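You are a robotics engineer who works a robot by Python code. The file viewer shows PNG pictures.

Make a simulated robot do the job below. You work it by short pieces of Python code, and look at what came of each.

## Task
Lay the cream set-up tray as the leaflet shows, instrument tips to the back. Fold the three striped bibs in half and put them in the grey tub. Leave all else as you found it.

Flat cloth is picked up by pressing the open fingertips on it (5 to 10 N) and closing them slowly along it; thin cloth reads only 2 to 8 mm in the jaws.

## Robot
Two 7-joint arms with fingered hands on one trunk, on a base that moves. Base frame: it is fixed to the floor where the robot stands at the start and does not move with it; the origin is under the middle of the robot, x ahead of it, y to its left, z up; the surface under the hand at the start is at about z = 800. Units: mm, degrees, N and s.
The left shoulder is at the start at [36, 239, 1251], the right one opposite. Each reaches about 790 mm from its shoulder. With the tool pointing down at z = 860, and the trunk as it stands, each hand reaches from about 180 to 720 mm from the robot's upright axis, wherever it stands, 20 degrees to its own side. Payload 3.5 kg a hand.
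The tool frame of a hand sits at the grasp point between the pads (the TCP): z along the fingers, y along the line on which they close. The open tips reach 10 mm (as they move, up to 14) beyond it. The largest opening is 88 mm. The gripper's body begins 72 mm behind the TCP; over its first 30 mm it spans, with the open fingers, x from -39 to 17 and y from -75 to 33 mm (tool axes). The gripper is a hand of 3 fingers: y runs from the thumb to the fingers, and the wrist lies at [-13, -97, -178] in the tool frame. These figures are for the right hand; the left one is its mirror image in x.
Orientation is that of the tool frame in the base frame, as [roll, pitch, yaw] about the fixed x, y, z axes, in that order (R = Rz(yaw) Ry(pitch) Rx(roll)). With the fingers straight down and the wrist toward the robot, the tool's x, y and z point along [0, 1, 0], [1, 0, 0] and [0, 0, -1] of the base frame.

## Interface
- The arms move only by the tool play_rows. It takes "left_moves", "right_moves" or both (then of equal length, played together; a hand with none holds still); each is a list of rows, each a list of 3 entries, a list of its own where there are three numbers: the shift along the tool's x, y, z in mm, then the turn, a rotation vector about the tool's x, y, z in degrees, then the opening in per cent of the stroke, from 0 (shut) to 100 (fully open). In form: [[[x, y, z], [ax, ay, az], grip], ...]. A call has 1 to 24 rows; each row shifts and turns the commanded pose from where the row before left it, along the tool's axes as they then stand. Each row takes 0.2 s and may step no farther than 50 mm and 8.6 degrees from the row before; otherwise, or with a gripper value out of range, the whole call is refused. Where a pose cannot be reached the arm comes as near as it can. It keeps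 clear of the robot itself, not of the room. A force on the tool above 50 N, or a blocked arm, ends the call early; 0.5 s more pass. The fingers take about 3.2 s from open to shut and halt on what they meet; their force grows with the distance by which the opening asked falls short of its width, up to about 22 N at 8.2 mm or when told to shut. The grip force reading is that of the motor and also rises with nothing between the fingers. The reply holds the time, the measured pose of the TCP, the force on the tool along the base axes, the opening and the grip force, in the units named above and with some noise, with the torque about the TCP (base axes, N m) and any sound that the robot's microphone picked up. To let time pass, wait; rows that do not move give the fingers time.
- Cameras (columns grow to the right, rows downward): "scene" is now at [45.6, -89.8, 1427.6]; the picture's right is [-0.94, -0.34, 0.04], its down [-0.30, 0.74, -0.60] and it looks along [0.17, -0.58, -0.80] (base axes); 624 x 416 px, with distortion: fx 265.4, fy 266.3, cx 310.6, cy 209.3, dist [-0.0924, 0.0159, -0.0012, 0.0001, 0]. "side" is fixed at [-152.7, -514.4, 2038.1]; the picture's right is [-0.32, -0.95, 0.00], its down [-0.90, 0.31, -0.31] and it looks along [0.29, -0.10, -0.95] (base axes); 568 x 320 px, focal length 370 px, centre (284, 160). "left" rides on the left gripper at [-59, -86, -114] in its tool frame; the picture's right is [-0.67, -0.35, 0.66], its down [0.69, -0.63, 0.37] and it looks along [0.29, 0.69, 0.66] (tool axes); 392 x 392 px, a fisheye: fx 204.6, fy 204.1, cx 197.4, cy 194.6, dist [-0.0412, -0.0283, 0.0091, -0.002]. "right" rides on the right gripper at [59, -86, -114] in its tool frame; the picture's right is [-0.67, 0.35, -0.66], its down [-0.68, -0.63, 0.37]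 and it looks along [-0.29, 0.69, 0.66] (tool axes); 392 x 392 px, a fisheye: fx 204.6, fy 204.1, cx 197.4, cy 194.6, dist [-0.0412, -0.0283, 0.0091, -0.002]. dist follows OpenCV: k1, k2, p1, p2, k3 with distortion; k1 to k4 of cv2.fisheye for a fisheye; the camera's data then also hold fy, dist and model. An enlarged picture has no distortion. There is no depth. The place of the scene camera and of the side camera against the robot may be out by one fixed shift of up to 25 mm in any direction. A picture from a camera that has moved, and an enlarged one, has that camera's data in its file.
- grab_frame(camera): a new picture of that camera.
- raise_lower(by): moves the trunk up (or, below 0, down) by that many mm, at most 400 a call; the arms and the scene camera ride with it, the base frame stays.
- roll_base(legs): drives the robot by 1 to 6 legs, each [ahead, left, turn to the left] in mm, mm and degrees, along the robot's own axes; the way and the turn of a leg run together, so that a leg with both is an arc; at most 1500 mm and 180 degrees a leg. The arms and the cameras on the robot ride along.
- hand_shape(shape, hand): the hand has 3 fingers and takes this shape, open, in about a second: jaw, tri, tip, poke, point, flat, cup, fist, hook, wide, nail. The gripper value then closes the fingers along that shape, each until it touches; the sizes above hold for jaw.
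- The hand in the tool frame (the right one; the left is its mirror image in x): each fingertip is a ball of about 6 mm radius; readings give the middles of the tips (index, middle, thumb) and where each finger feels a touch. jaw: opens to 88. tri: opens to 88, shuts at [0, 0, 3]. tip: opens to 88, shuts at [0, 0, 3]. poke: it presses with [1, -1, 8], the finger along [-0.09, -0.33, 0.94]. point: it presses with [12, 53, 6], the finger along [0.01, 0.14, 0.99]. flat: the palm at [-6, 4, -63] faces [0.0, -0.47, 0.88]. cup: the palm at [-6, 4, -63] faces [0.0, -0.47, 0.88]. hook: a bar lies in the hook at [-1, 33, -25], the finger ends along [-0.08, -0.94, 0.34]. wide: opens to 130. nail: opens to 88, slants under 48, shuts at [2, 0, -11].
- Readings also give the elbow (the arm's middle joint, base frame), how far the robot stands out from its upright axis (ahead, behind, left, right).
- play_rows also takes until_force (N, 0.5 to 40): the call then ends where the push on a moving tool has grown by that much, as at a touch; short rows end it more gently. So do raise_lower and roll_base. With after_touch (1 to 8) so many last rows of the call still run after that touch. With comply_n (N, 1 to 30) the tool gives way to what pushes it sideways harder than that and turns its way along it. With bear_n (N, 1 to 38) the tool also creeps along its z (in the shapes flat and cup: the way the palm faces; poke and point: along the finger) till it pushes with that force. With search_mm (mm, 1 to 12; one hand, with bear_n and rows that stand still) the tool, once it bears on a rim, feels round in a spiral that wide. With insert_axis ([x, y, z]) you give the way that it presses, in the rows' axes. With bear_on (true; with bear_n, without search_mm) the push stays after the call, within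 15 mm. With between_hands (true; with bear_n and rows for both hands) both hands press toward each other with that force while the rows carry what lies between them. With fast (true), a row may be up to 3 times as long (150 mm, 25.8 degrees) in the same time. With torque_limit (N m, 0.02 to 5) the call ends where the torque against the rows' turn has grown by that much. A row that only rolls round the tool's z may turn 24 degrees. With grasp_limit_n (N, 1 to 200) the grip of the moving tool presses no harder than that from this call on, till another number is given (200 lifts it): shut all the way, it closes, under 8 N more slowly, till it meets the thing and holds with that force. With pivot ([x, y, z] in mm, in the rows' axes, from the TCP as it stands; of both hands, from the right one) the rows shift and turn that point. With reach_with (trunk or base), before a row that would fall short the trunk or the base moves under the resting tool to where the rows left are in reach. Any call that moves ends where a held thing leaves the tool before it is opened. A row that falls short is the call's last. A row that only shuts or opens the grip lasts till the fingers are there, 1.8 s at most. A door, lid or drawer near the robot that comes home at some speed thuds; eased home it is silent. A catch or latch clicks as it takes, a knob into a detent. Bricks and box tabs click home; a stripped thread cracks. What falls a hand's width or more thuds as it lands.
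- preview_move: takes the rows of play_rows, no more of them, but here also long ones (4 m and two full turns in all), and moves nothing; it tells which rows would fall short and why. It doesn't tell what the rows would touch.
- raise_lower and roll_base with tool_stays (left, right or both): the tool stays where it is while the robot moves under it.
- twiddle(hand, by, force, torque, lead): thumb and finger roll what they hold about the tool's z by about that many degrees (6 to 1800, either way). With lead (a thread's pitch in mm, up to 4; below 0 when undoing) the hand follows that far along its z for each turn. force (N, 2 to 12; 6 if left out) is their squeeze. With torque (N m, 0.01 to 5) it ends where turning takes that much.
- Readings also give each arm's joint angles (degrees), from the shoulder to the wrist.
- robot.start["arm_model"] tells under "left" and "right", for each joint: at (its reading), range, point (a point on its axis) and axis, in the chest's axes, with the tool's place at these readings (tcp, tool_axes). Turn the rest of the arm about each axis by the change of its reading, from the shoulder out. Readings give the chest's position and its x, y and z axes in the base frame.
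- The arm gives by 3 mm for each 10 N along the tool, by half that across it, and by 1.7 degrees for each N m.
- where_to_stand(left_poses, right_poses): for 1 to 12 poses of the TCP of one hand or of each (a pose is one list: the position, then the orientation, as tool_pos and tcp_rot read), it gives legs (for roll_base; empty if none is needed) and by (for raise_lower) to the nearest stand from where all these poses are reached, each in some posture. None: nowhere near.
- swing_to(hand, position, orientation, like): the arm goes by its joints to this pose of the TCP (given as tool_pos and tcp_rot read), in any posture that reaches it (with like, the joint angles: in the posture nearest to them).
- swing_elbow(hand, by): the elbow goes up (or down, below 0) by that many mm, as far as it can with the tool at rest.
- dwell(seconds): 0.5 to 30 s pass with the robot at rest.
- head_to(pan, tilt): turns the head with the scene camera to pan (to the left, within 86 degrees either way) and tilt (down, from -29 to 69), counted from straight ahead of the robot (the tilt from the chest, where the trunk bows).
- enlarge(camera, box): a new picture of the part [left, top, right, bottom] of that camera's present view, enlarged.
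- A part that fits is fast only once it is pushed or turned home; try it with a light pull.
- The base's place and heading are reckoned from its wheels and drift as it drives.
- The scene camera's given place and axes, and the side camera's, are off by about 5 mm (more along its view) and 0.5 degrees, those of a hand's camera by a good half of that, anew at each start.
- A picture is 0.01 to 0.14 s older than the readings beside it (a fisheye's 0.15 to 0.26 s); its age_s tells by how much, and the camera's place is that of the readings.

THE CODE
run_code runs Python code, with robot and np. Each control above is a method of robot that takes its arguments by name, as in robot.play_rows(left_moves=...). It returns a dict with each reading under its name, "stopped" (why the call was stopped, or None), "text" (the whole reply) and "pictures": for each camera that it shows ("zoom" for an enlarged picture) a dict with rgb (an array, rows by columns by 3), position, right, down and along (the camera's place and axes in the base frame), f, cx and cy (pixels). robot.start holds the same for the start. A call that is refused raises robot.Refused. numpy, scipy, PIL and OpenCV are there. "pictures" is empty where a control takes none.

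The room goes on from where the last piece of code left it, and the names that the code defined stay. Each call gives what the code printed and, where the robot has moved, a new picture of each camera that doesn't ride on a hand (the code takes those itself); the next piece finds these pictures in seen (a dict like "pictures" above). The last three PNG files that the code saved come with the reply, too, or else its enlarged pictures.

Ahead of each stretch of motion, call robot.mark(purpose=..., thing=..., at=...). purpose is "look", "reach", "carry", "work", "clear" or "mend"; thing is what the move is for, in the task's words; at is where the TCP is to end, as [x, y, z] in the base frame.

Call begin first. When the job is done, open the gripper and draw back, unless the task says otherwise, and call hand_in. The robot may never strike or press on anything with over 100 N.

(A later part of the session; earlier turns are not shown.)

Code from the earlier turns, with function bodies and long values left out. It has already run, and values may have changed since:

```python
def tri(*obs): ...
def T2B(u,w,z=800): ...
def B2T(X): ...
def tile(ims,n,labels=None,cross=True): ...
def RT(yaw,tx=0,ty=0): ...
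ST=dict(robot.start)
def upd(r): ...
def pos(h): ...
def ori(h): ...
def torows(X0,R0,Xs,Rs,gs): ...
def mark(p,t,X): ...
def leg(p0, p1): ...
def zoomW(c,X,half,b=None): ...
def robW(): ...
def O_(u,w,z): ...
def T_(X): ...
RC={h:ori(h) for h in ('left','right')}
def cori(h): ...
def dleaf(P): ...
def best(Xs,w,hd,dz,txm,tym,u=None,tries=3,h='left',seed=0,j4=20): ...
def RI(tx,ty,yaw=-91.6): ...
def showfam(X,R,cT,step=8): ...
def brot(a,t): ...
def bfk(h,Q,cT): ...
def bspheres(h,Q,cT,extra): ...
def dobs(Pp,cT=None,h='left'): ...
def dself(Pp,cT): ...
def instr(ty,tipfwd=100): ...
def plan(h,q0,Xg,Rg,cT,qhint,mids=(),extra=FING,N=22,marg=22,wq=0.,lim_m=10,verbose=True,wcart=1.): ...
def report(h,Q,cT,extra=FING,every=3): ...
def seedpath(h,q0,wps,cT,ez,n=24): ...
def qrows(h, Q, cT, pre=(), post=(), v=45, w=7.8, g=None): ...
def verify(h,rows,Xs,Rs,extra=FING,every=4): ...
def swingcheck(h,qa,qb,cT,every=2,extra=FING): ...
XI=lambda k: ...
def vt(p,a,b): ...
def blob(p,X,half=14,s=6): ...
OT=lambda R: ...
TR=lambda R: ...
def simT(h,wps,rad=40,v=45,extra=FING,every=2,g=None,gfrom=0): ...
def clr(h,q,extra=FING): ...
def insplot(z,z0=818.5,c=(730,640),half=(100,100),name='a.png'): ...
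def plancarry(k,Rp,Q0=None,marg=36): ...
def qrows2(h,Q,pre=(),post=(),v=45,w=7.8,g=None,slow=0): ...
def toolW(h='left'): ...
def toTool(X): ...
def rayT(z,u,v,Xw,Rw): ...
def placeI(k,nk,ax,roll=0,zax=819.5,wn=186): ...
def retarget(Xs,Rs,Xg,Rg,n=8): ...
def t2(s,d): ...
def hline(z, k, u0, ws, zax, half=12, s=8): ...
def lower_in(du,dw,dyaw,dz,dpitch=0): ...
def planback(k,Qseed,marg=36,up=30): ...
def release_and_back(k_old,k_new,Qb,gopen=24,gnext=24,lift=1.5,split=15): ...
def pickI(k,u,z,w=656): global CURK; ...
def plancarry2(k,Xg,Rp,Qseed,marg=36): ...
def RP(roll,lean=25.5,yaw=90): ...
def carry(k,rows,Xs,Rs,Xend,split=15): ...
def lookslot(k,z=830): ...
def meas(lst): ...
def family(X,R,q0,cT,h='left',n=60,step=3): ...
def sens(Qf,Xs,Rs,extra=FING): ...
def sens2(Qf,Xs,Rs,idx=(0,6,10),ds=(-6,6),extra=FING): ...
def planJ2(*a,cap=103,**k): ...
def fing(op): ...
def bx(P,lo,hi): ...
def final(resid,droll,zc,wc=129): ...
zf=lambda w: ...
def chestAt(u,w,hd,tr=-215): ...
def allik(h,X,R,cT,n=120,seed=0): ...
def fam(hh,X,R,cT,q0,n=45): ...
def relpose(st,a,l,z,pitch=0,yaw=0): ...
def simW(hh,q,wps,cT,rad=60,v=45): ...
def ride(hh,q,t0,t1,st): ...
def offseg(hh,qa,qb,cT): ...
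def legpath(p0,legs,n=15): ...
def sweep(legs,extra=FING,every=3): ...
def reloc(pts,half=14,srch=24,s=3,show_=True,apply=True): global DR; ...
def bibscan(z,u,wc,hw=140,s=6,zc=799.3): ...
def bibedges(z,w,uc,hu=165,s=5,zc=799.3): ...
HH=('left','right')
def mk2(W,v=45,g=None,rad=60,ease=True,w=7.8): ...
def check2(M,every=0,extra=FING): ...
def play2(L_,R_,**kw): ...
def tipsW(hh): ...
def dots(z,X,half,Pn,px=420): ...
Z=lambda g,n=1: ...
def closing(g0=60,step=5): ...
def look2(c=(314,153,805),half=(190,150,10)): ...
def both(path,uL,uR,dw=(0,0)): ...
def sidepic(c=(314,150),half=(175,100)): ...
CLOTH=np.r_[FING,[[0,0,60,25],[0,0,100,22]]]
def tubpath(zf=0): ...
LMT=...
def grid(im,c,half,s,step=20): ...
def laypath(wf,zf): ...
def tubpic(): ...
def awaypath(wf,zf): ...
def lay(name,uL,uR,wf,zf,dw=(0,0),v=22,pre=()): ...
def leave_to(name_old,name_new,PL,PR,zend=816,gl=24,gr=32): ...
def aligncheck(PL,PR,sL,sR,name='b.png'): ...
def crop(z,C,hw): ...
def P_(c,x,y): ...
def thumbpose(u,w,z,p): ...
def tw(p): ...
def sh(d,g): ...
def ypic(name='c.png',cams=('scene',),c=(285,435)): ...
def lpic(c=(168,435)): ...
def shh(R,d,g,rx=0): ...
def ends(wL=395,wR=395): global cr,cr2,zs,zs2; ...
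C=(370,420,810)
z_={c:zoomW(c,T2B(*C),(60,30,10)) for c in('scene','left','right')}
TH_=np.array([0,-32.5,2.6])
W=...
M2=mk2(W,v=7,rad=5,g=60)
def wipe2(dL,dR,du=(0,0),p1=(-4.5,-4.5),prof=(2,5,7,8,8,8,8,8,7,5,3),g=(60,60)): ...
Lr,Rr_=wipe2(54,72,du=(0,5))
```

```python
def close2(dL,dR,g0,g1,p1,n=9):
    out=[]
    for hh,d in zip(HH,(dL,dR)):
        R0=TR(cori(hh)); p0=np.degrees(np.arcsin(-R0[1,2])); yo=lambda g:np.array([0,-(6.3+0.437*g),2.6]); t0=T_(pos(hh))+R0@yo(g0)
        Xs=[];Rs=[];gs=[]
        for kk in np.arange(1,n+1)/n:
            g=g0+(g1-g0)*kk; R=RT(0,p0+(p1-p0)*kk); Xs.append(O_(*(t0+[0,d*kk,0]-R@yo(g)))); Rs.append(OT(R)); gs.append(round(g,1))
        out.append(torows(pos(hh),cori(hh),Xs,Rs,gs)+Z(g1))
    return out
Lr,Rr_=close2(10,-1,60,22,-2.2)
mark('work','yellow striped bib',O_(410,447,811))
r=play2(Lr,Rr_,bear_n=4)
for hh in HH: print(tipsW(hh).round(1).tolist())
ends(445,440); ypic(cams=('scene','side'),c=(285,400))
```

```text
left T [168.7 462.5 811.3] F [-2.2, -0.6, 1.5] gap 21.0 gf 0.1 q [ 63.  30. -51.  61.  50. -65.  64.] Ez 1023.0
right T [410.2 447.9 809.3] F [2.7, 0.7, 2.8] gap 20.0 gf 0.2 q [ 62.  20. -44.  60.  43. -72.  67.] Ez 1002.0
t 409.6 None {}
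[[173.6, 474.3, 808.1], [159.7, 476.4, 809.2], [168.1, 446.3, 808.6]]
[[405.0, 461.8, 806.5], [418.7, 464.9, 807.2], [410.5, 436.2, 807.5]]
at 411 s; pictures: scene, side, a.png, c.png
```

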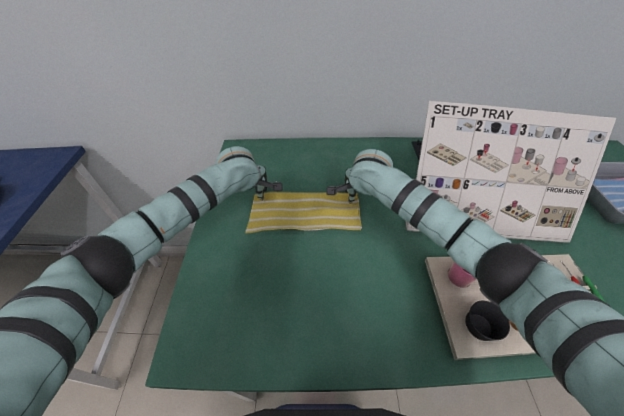

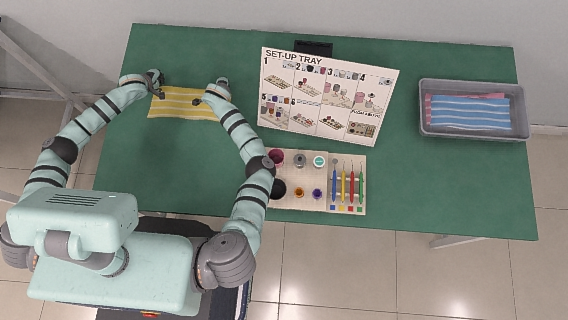

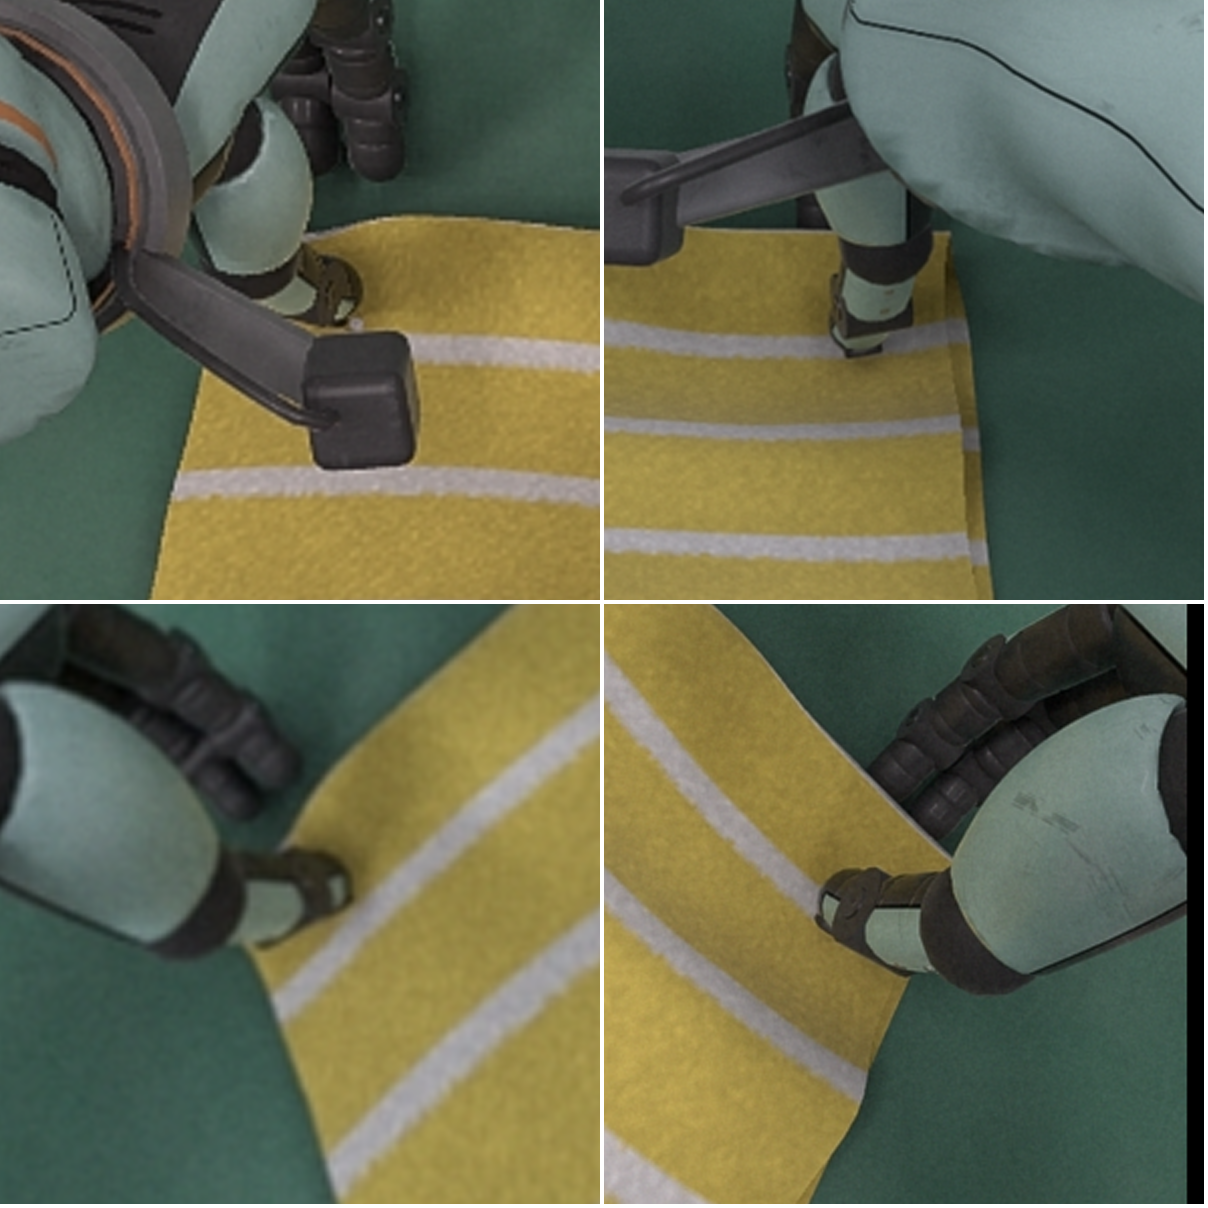

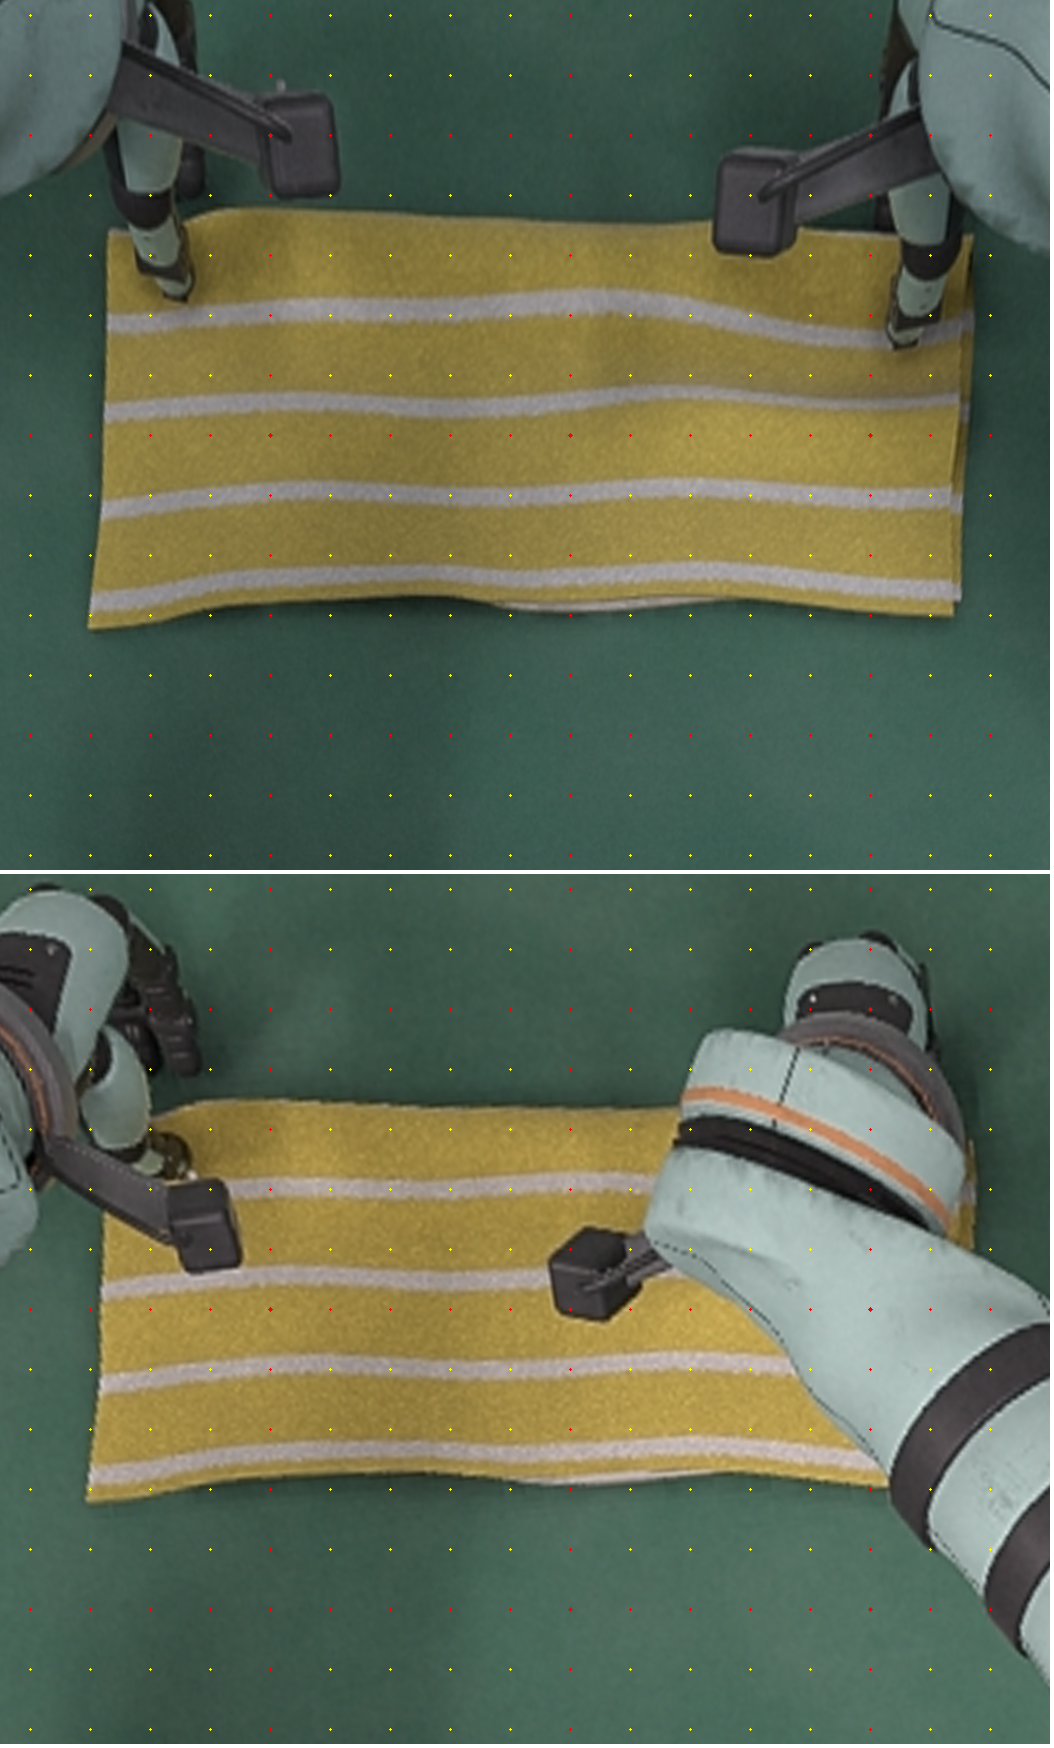

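```python
rows=[[[0,-2,0],[1.1,0,0],19],[[0,-2,0],[1.0,0,0],16],[[0,-1,0],[0,0,0],12]]+[[[0,0,0],[0,0,0],g] for g in(8,4,0,0)]
r=play2(rows,rows,bear_n=6.5,grasp_limit_n=18)
for hh in HH: print(ST[hh+'_fingertips'])
ends(450,445); ypic(cams=('scene','side'),c=(285,400))
```

```text
left T [166.9 456.9 809. ] F [-2.4, 1.7, 7.6] gap 5.9 gf 18.7 q [ 63.  29. -51.  60.  53. -67.  63.] Ez 1024.0
right T [409. 443. 808.] F [2.9, -0.1, 8.1] gap 6.2 gf 18.4 q [ 62.  20. -44.  60.  45. -73.  66.] Ez 1003.0
t 414.0 None {'left_mean force': [-2.14, 0.16, 7.18], 'left_touch': [[-7.2, 7.7, 10.7], None, None], 'right_mean force': [2.75, -0.29, 7.43]}
[[-9.1, 6.4, 3.2], [9.2, 7.7, 3.1], [-3.1, -3.5, 0.9]]
[[3.4, 7.9, 2.2], [-9.2, 8.0, 3.0], [-0.2, -3.3, 0.4]]
at 414 s; pictures: scene, side, a.png, c.png
```

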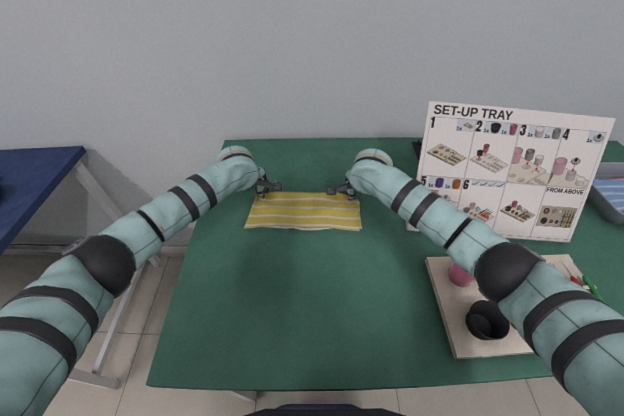

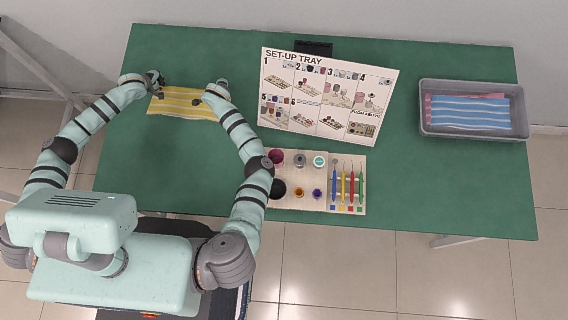

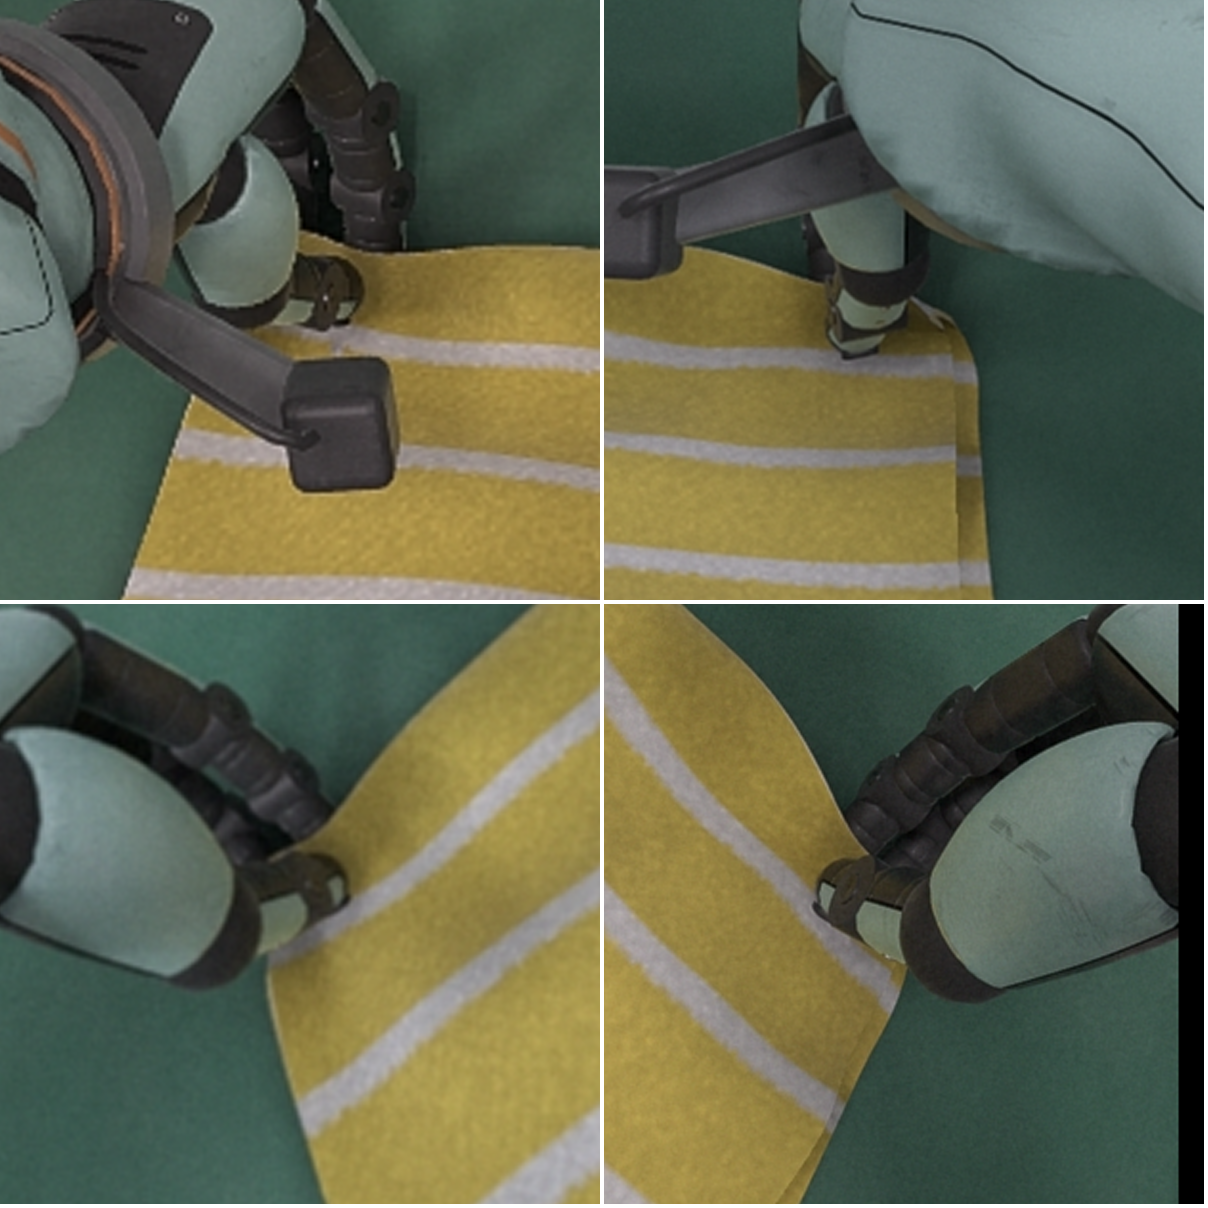

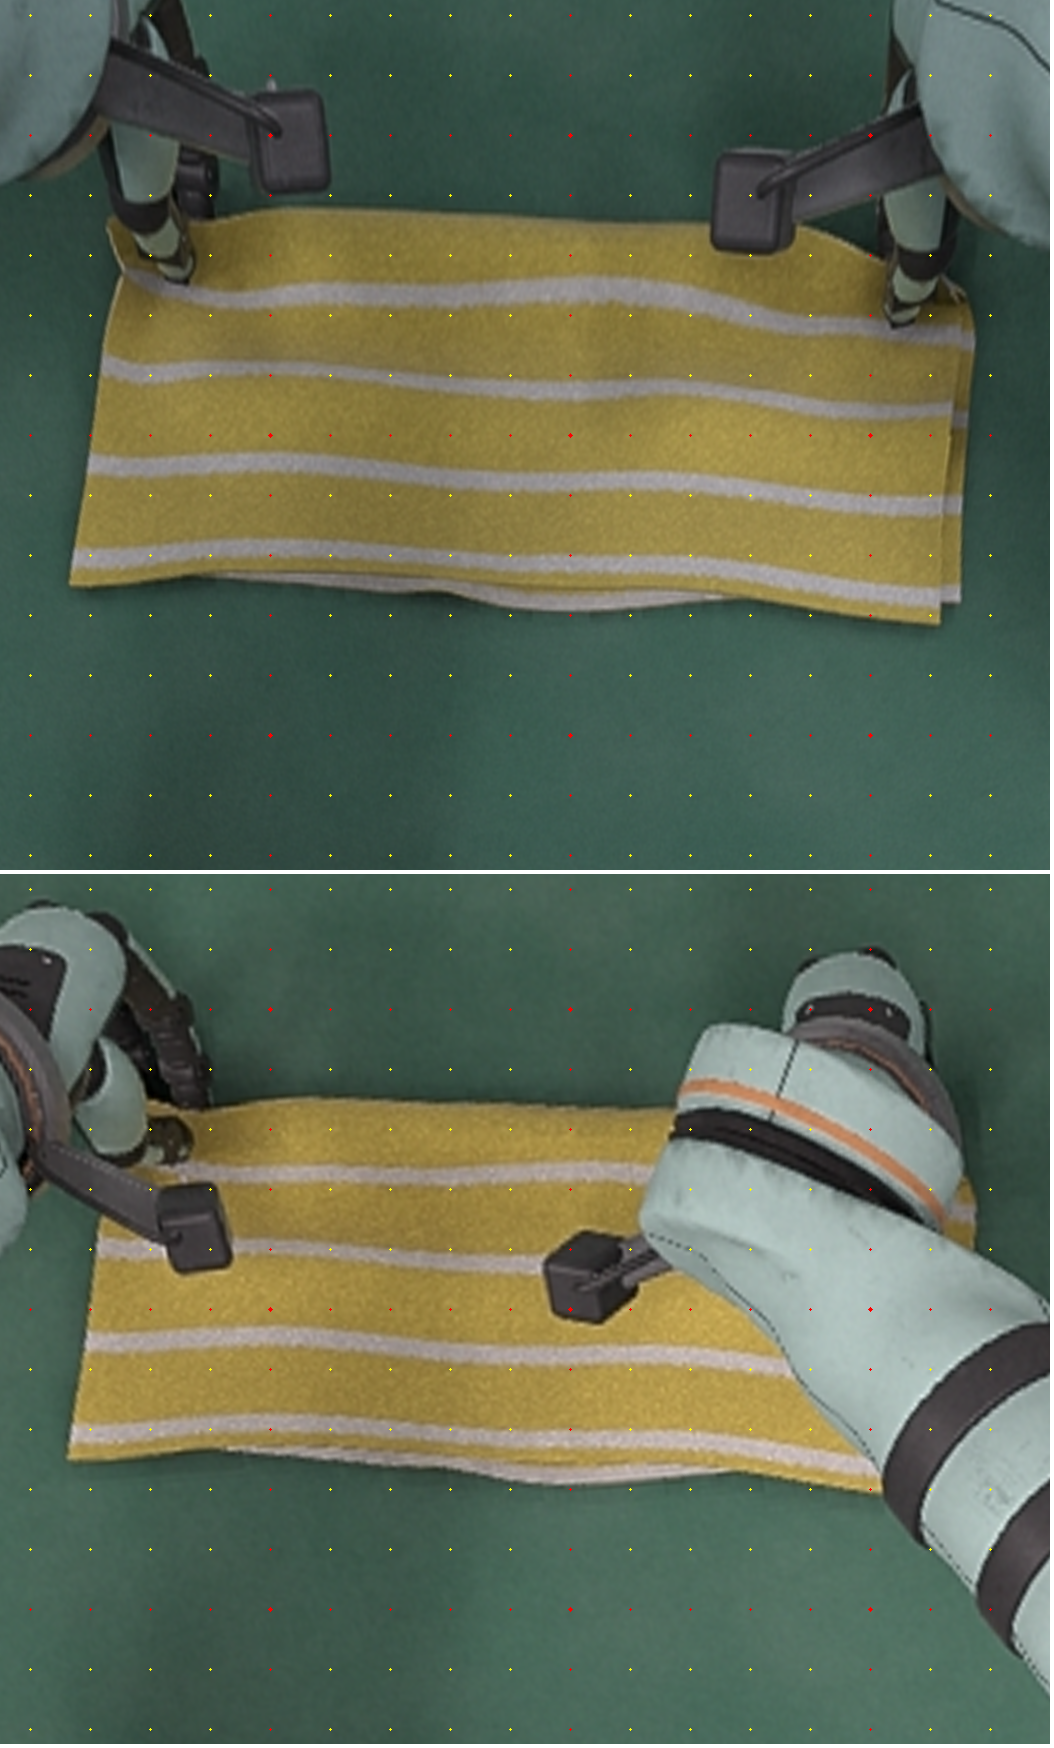

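```python
XL=T_(pos('left')); XR=T_(pos('right'))
W={'left':[((167.5,452,850),RT(0,-1)),((169,425,950),RT(0,-4)),((190,268,1020),RT(0,-8))],
   'right':[((409,442,850),RT(0,-1)),((410,425,950),RT(0,-4)),((431,268,1020),RT(0,-8))]}
M2=mk2(W,v=20,rad=[15,40])
print(np.round([T_(x) for x in M2['left'][1]])[:,1:].tolist())
print(np.linalg.norm(np.array(M2['left'][1])-M2['right'][1],axis=1).round(1))
if check2(M2) and len(M2['left'][0])<24:
    mark('carry','yellow striped bib',O_(190,268,1020))
    r=play2(M2['left'][0]+Z(0),M2['right'][0]+Z(0))
    look2((310,268,950),(190,60,90))
```

```text
[[456.0, 818.0], [454.0, 835.0], [451.0, 854.0], [446.0, 872.0], [441.0, 890.0], [436.0, 909.0], [430.0, 927.0], [420.0, 943.0], [406.0, 956.0], [390.0, 966.0], [373.0, 973.0], [356.0, 981.0], [338.0, 989.0], [321.0, 996.0], [304.0, 1004.0], [286.0, 1012.0], [274.0, 1017.0], [268.0, 1020.0]]
[242.3 242.  241.7 241.5 241.4 241.2 241.1 241.1 241.1 241.1 241.1 241.1 241.1 241.1 241.  241.  241.  241. ]
left 18 rows, end [  67.   51.  -45.  128.   84. -125.  117.] elbow z min 1024
  min clearance 4 (knot 0, sphere 22), arm 146, self 170, joint margin 16, TCP way 304
right 18 rows, end [  57.   36.  -31.  126.   84. -143.  114.] elbow z min 1005
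  min clearance 3 (knot 0, sphere 22), arm 79, self 169, joint margin 18, TCP way 302
preview in reach
left T [ 191.   267.9 1016.6] F [-1.5, -1.3, -2.6] gap 2.9 gf 18.6 q [  67.   52.  -45.  129.   84. -124.  117.] Ez 1095.0
right T [ 432.5  267.8 1016.7] F [-0.2, 1.4, 0.0] gap 5.4 gf 17.9 q [  57.   36.  -32.  127.   85. -143.  115.] Ez 1018.0
t 418.2 None {}
at 419 s; pictures: scene, side, a.png, b.png, c.png
```

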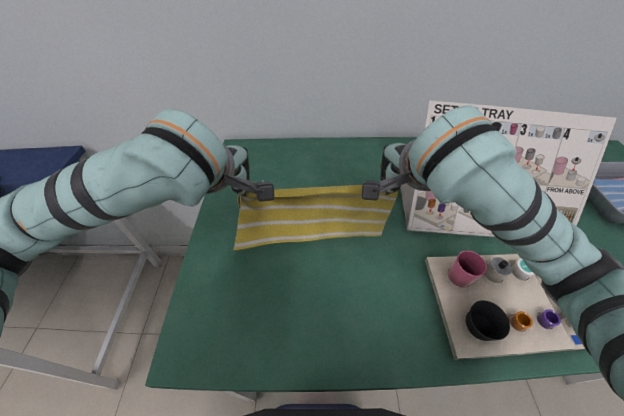

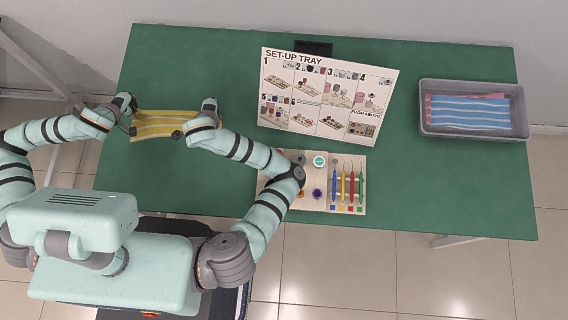

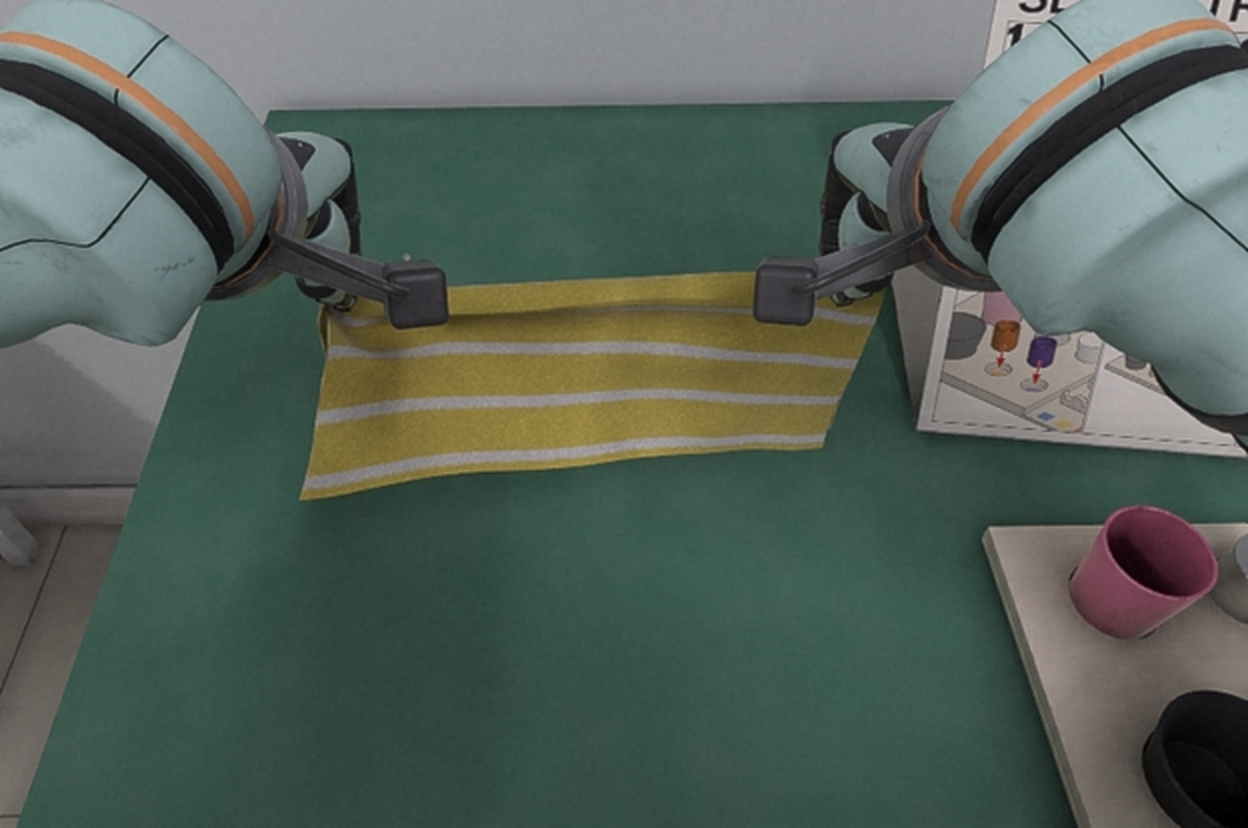

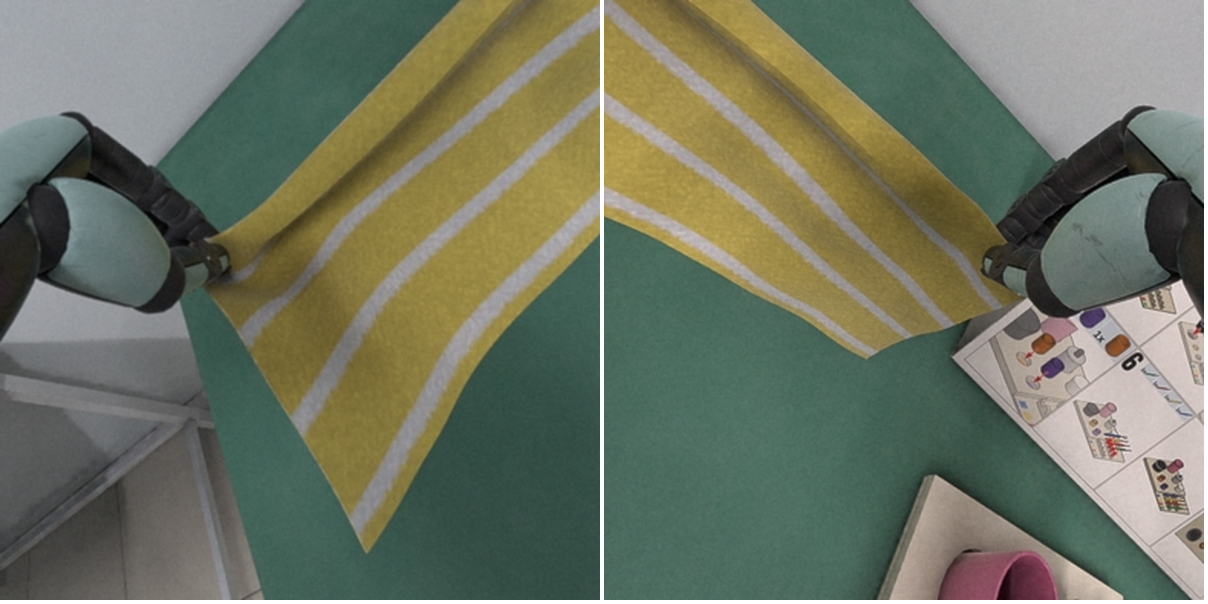

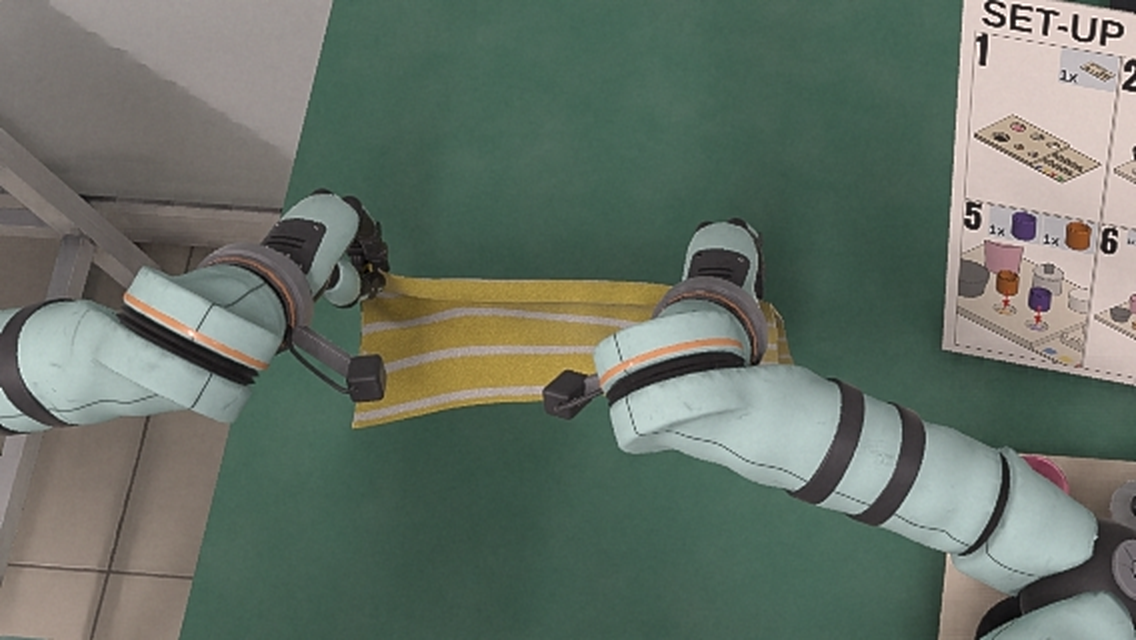

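```python
C=(440,250,920)
zs={c:zoomW(c,T2B(*C),(45,40,45)) for c in('scene','side','left','right')}; cr={c:crop(zs[c],C,70) for c in zs}
tile([cr[c][0] for c in cr],2,cross=False).save('a.png')
C2=(185,230,930)
zs2={c:zoomW(c,T2B(*C2),(45,50,55)) for c in('scene','side','left','right')}; cr2={c:crop(zs2[c],C2,80) for c in zs2}
tile([cr2[c][0] for c in cr2],2,cross=False).save('b.png')
legs=[leg(robW(),(1262,-236,0))]; print(robW(),legs); sweep(legs,CLOTH,every=2); print(CLOTH)
```

```text
[ 316.6  -215.24   -0.47] [[-16.857519182183438, -945.476484215572, 0.47331209612990577]]
[ 380. -217.   -0.] [ 98.  98.  49. 109.]
[ 506. -220.   -0.] [ 98.  44.  52. 235.]
[ 632. -223.   -0.] [ 98.  61.  56. 361.]
[ 758. -226.   -0.] [ 39.  58.  59. 472.]
[ 884. -229.   -0.] [ 60.  56.  61. 347.]
[1010. -231.   -0.] [ 63.  72.  64. 222.]
[1136. -234.   -0.] [64. 73. 67. 99.]
[1262. -236.    0.] [76. 75. 69. 34.]
end [1262. -236.    0.] min: left,right,body,leg [39. 44. 49. 34.]
[[  2.  18.   2.  13.]
 [  2.  30. -25.  16.]
 [  0. -18.   2.   9.]
 [  0. -26. -25.  12.]
 [  0.   0.  60.  25.]
 [  0.   0. 100.  22.]]
at 419 s; pictures: a.png, b.png
```

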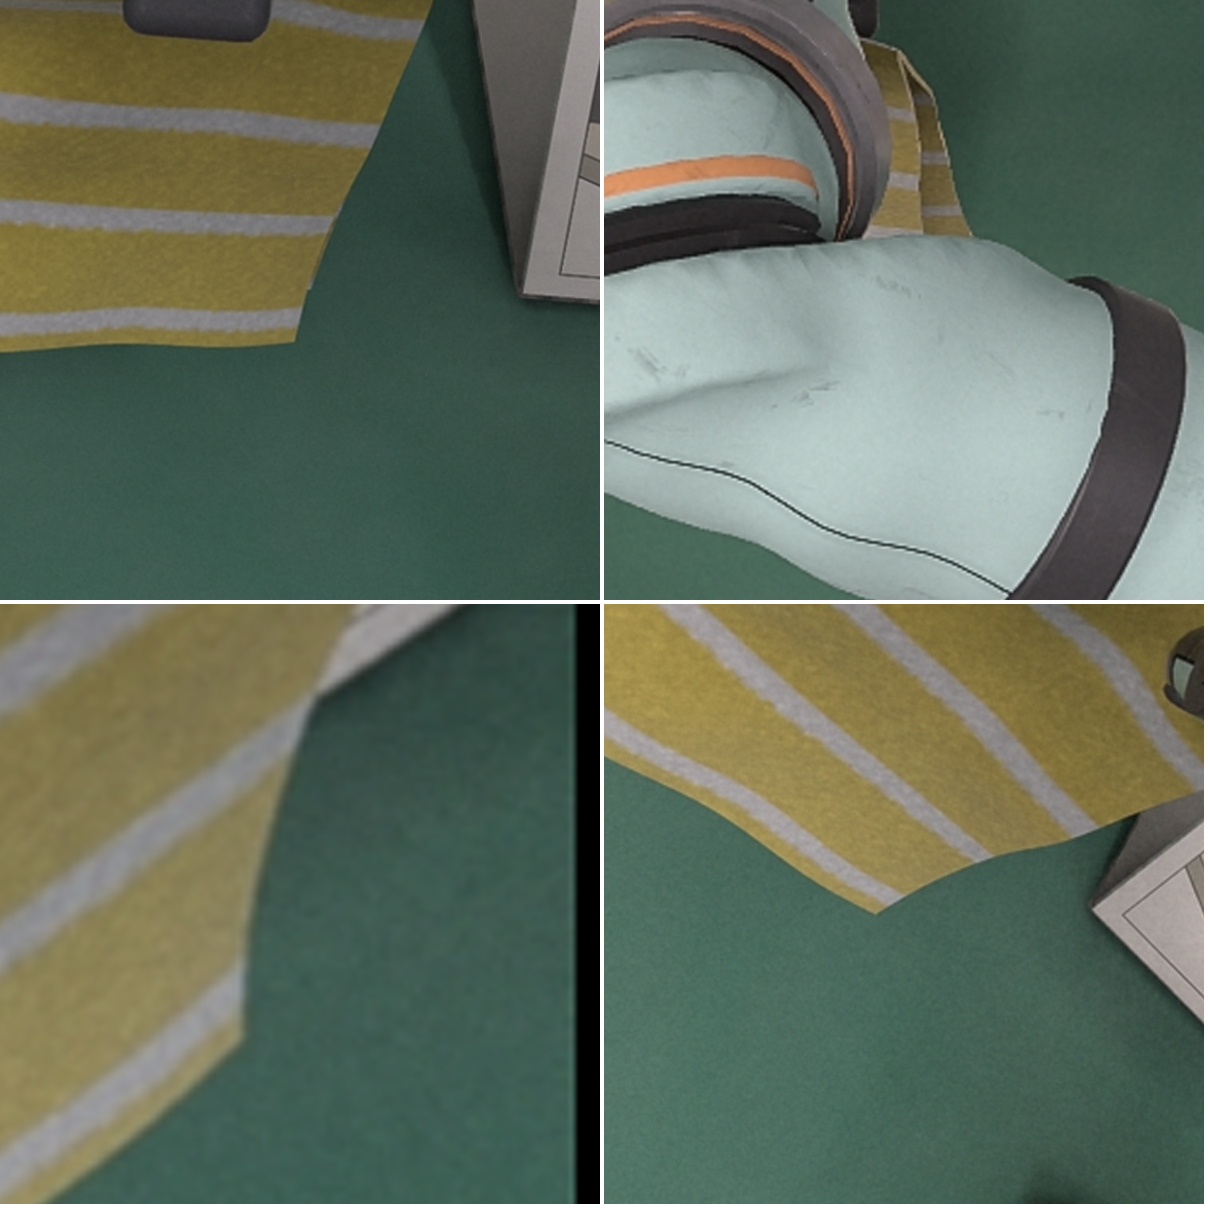

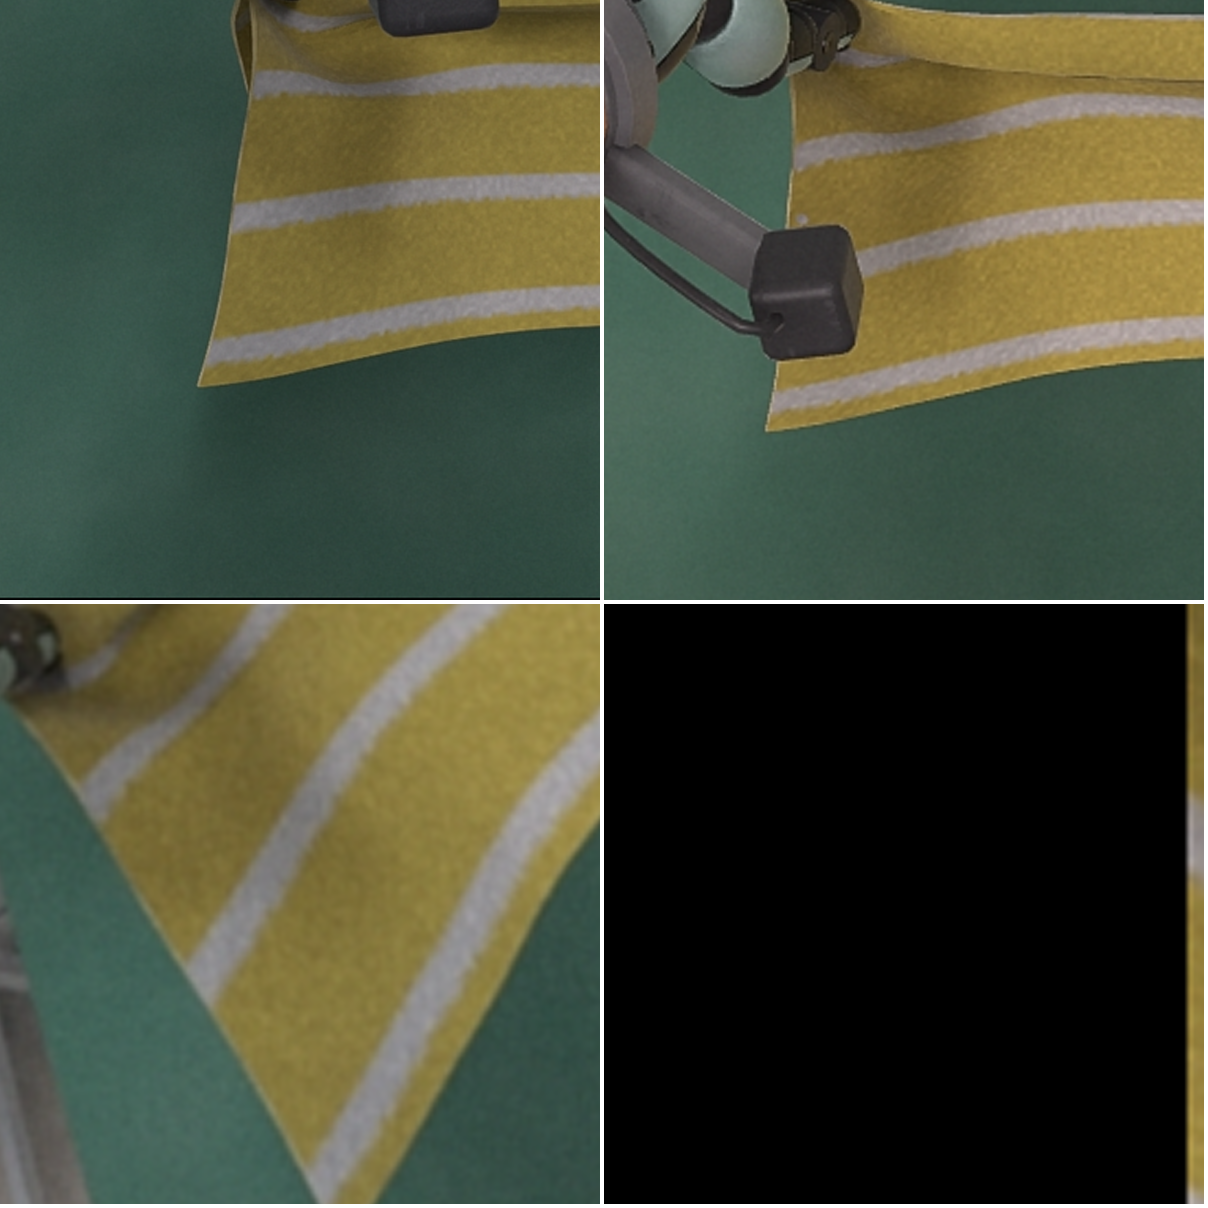

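```python
X,res=tri(P_('scene',294,341),P_('left',243,1040),P_('right',877,914)); print('R',B2T(X).round(1),res)
zs_,cr_=zs,cr; zs,cr=zs2,cr2
X,res=tri(P_('scene',198,387),P_('side',766,432)); print('L',B2T(X).round(1),res)
zs,cr=zs_,cr_
print(LMT)
```

```text
R [442.6 252.3 899.9] [0.5, 1.4, 1.1]
L [177.3 179.2 970.5] [0.2, 0.2]
{'bBL': (1052, 281, 799.3), 'bFL': (1045, 26, 799.3), 'bFR': (1335, 23, 799.3), 'bBR': (1342, 278, 799.3), 'tFR': (1503, 0, 797), 'tBR': (1503, 740, 797), 'mark': (900, 57, 803.3), 'mark2': (840, 57, 803.3), 'leaf': (962, 285, 799)}
at 419 s; pictures: none, as the robot has not moved
```

```python
legs=[leg(robW(),(1264,-236,0))]
mark('carry','yellow striped bib',O_(1138,248,1017))
r=upd(robot.roll_base(legs=legs)); RC['left']=ori('left'); RC['right']=ori('right')
print(r['stopped'],ST['clock'],robW(),ST['left_finger_gap'],ST['right_finger_gap'],ST['left_grip_force'],ST['right_grip_force'],[k for k in r if 'sound' in k or 'heard' in k])
LMT2={k:v for k,v in LMT.items() if not k.startswith('b')}
LMT2.update({'tubBL':(1118,542,849),'tubBR':(1486,542,849),'tubFL':(1118,333,849)})
reloc(LMT2,srch=34)
print(T_(pos('left')),T_(pos('right')))
```

```text
None 424.2 [1260.26 -240.58    0.33] 2.9 5.4 17.9 18.0 []
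['tFR', 'tBR', 'mark2', 'leaf', 'tubBL'] [-2.06  8.71  0.85] [[0.2, -2.1], [-0.5, -1.1], [-0.8, -0.3], [3.2, 5.0], [-2.0, -1.5]]
[1252.01 -236.18    0.61]
[1119.72  247.01 1016.19] [1360.87  251.97 1016.49]
at 425 s; pictures: scene, side, a.png
```

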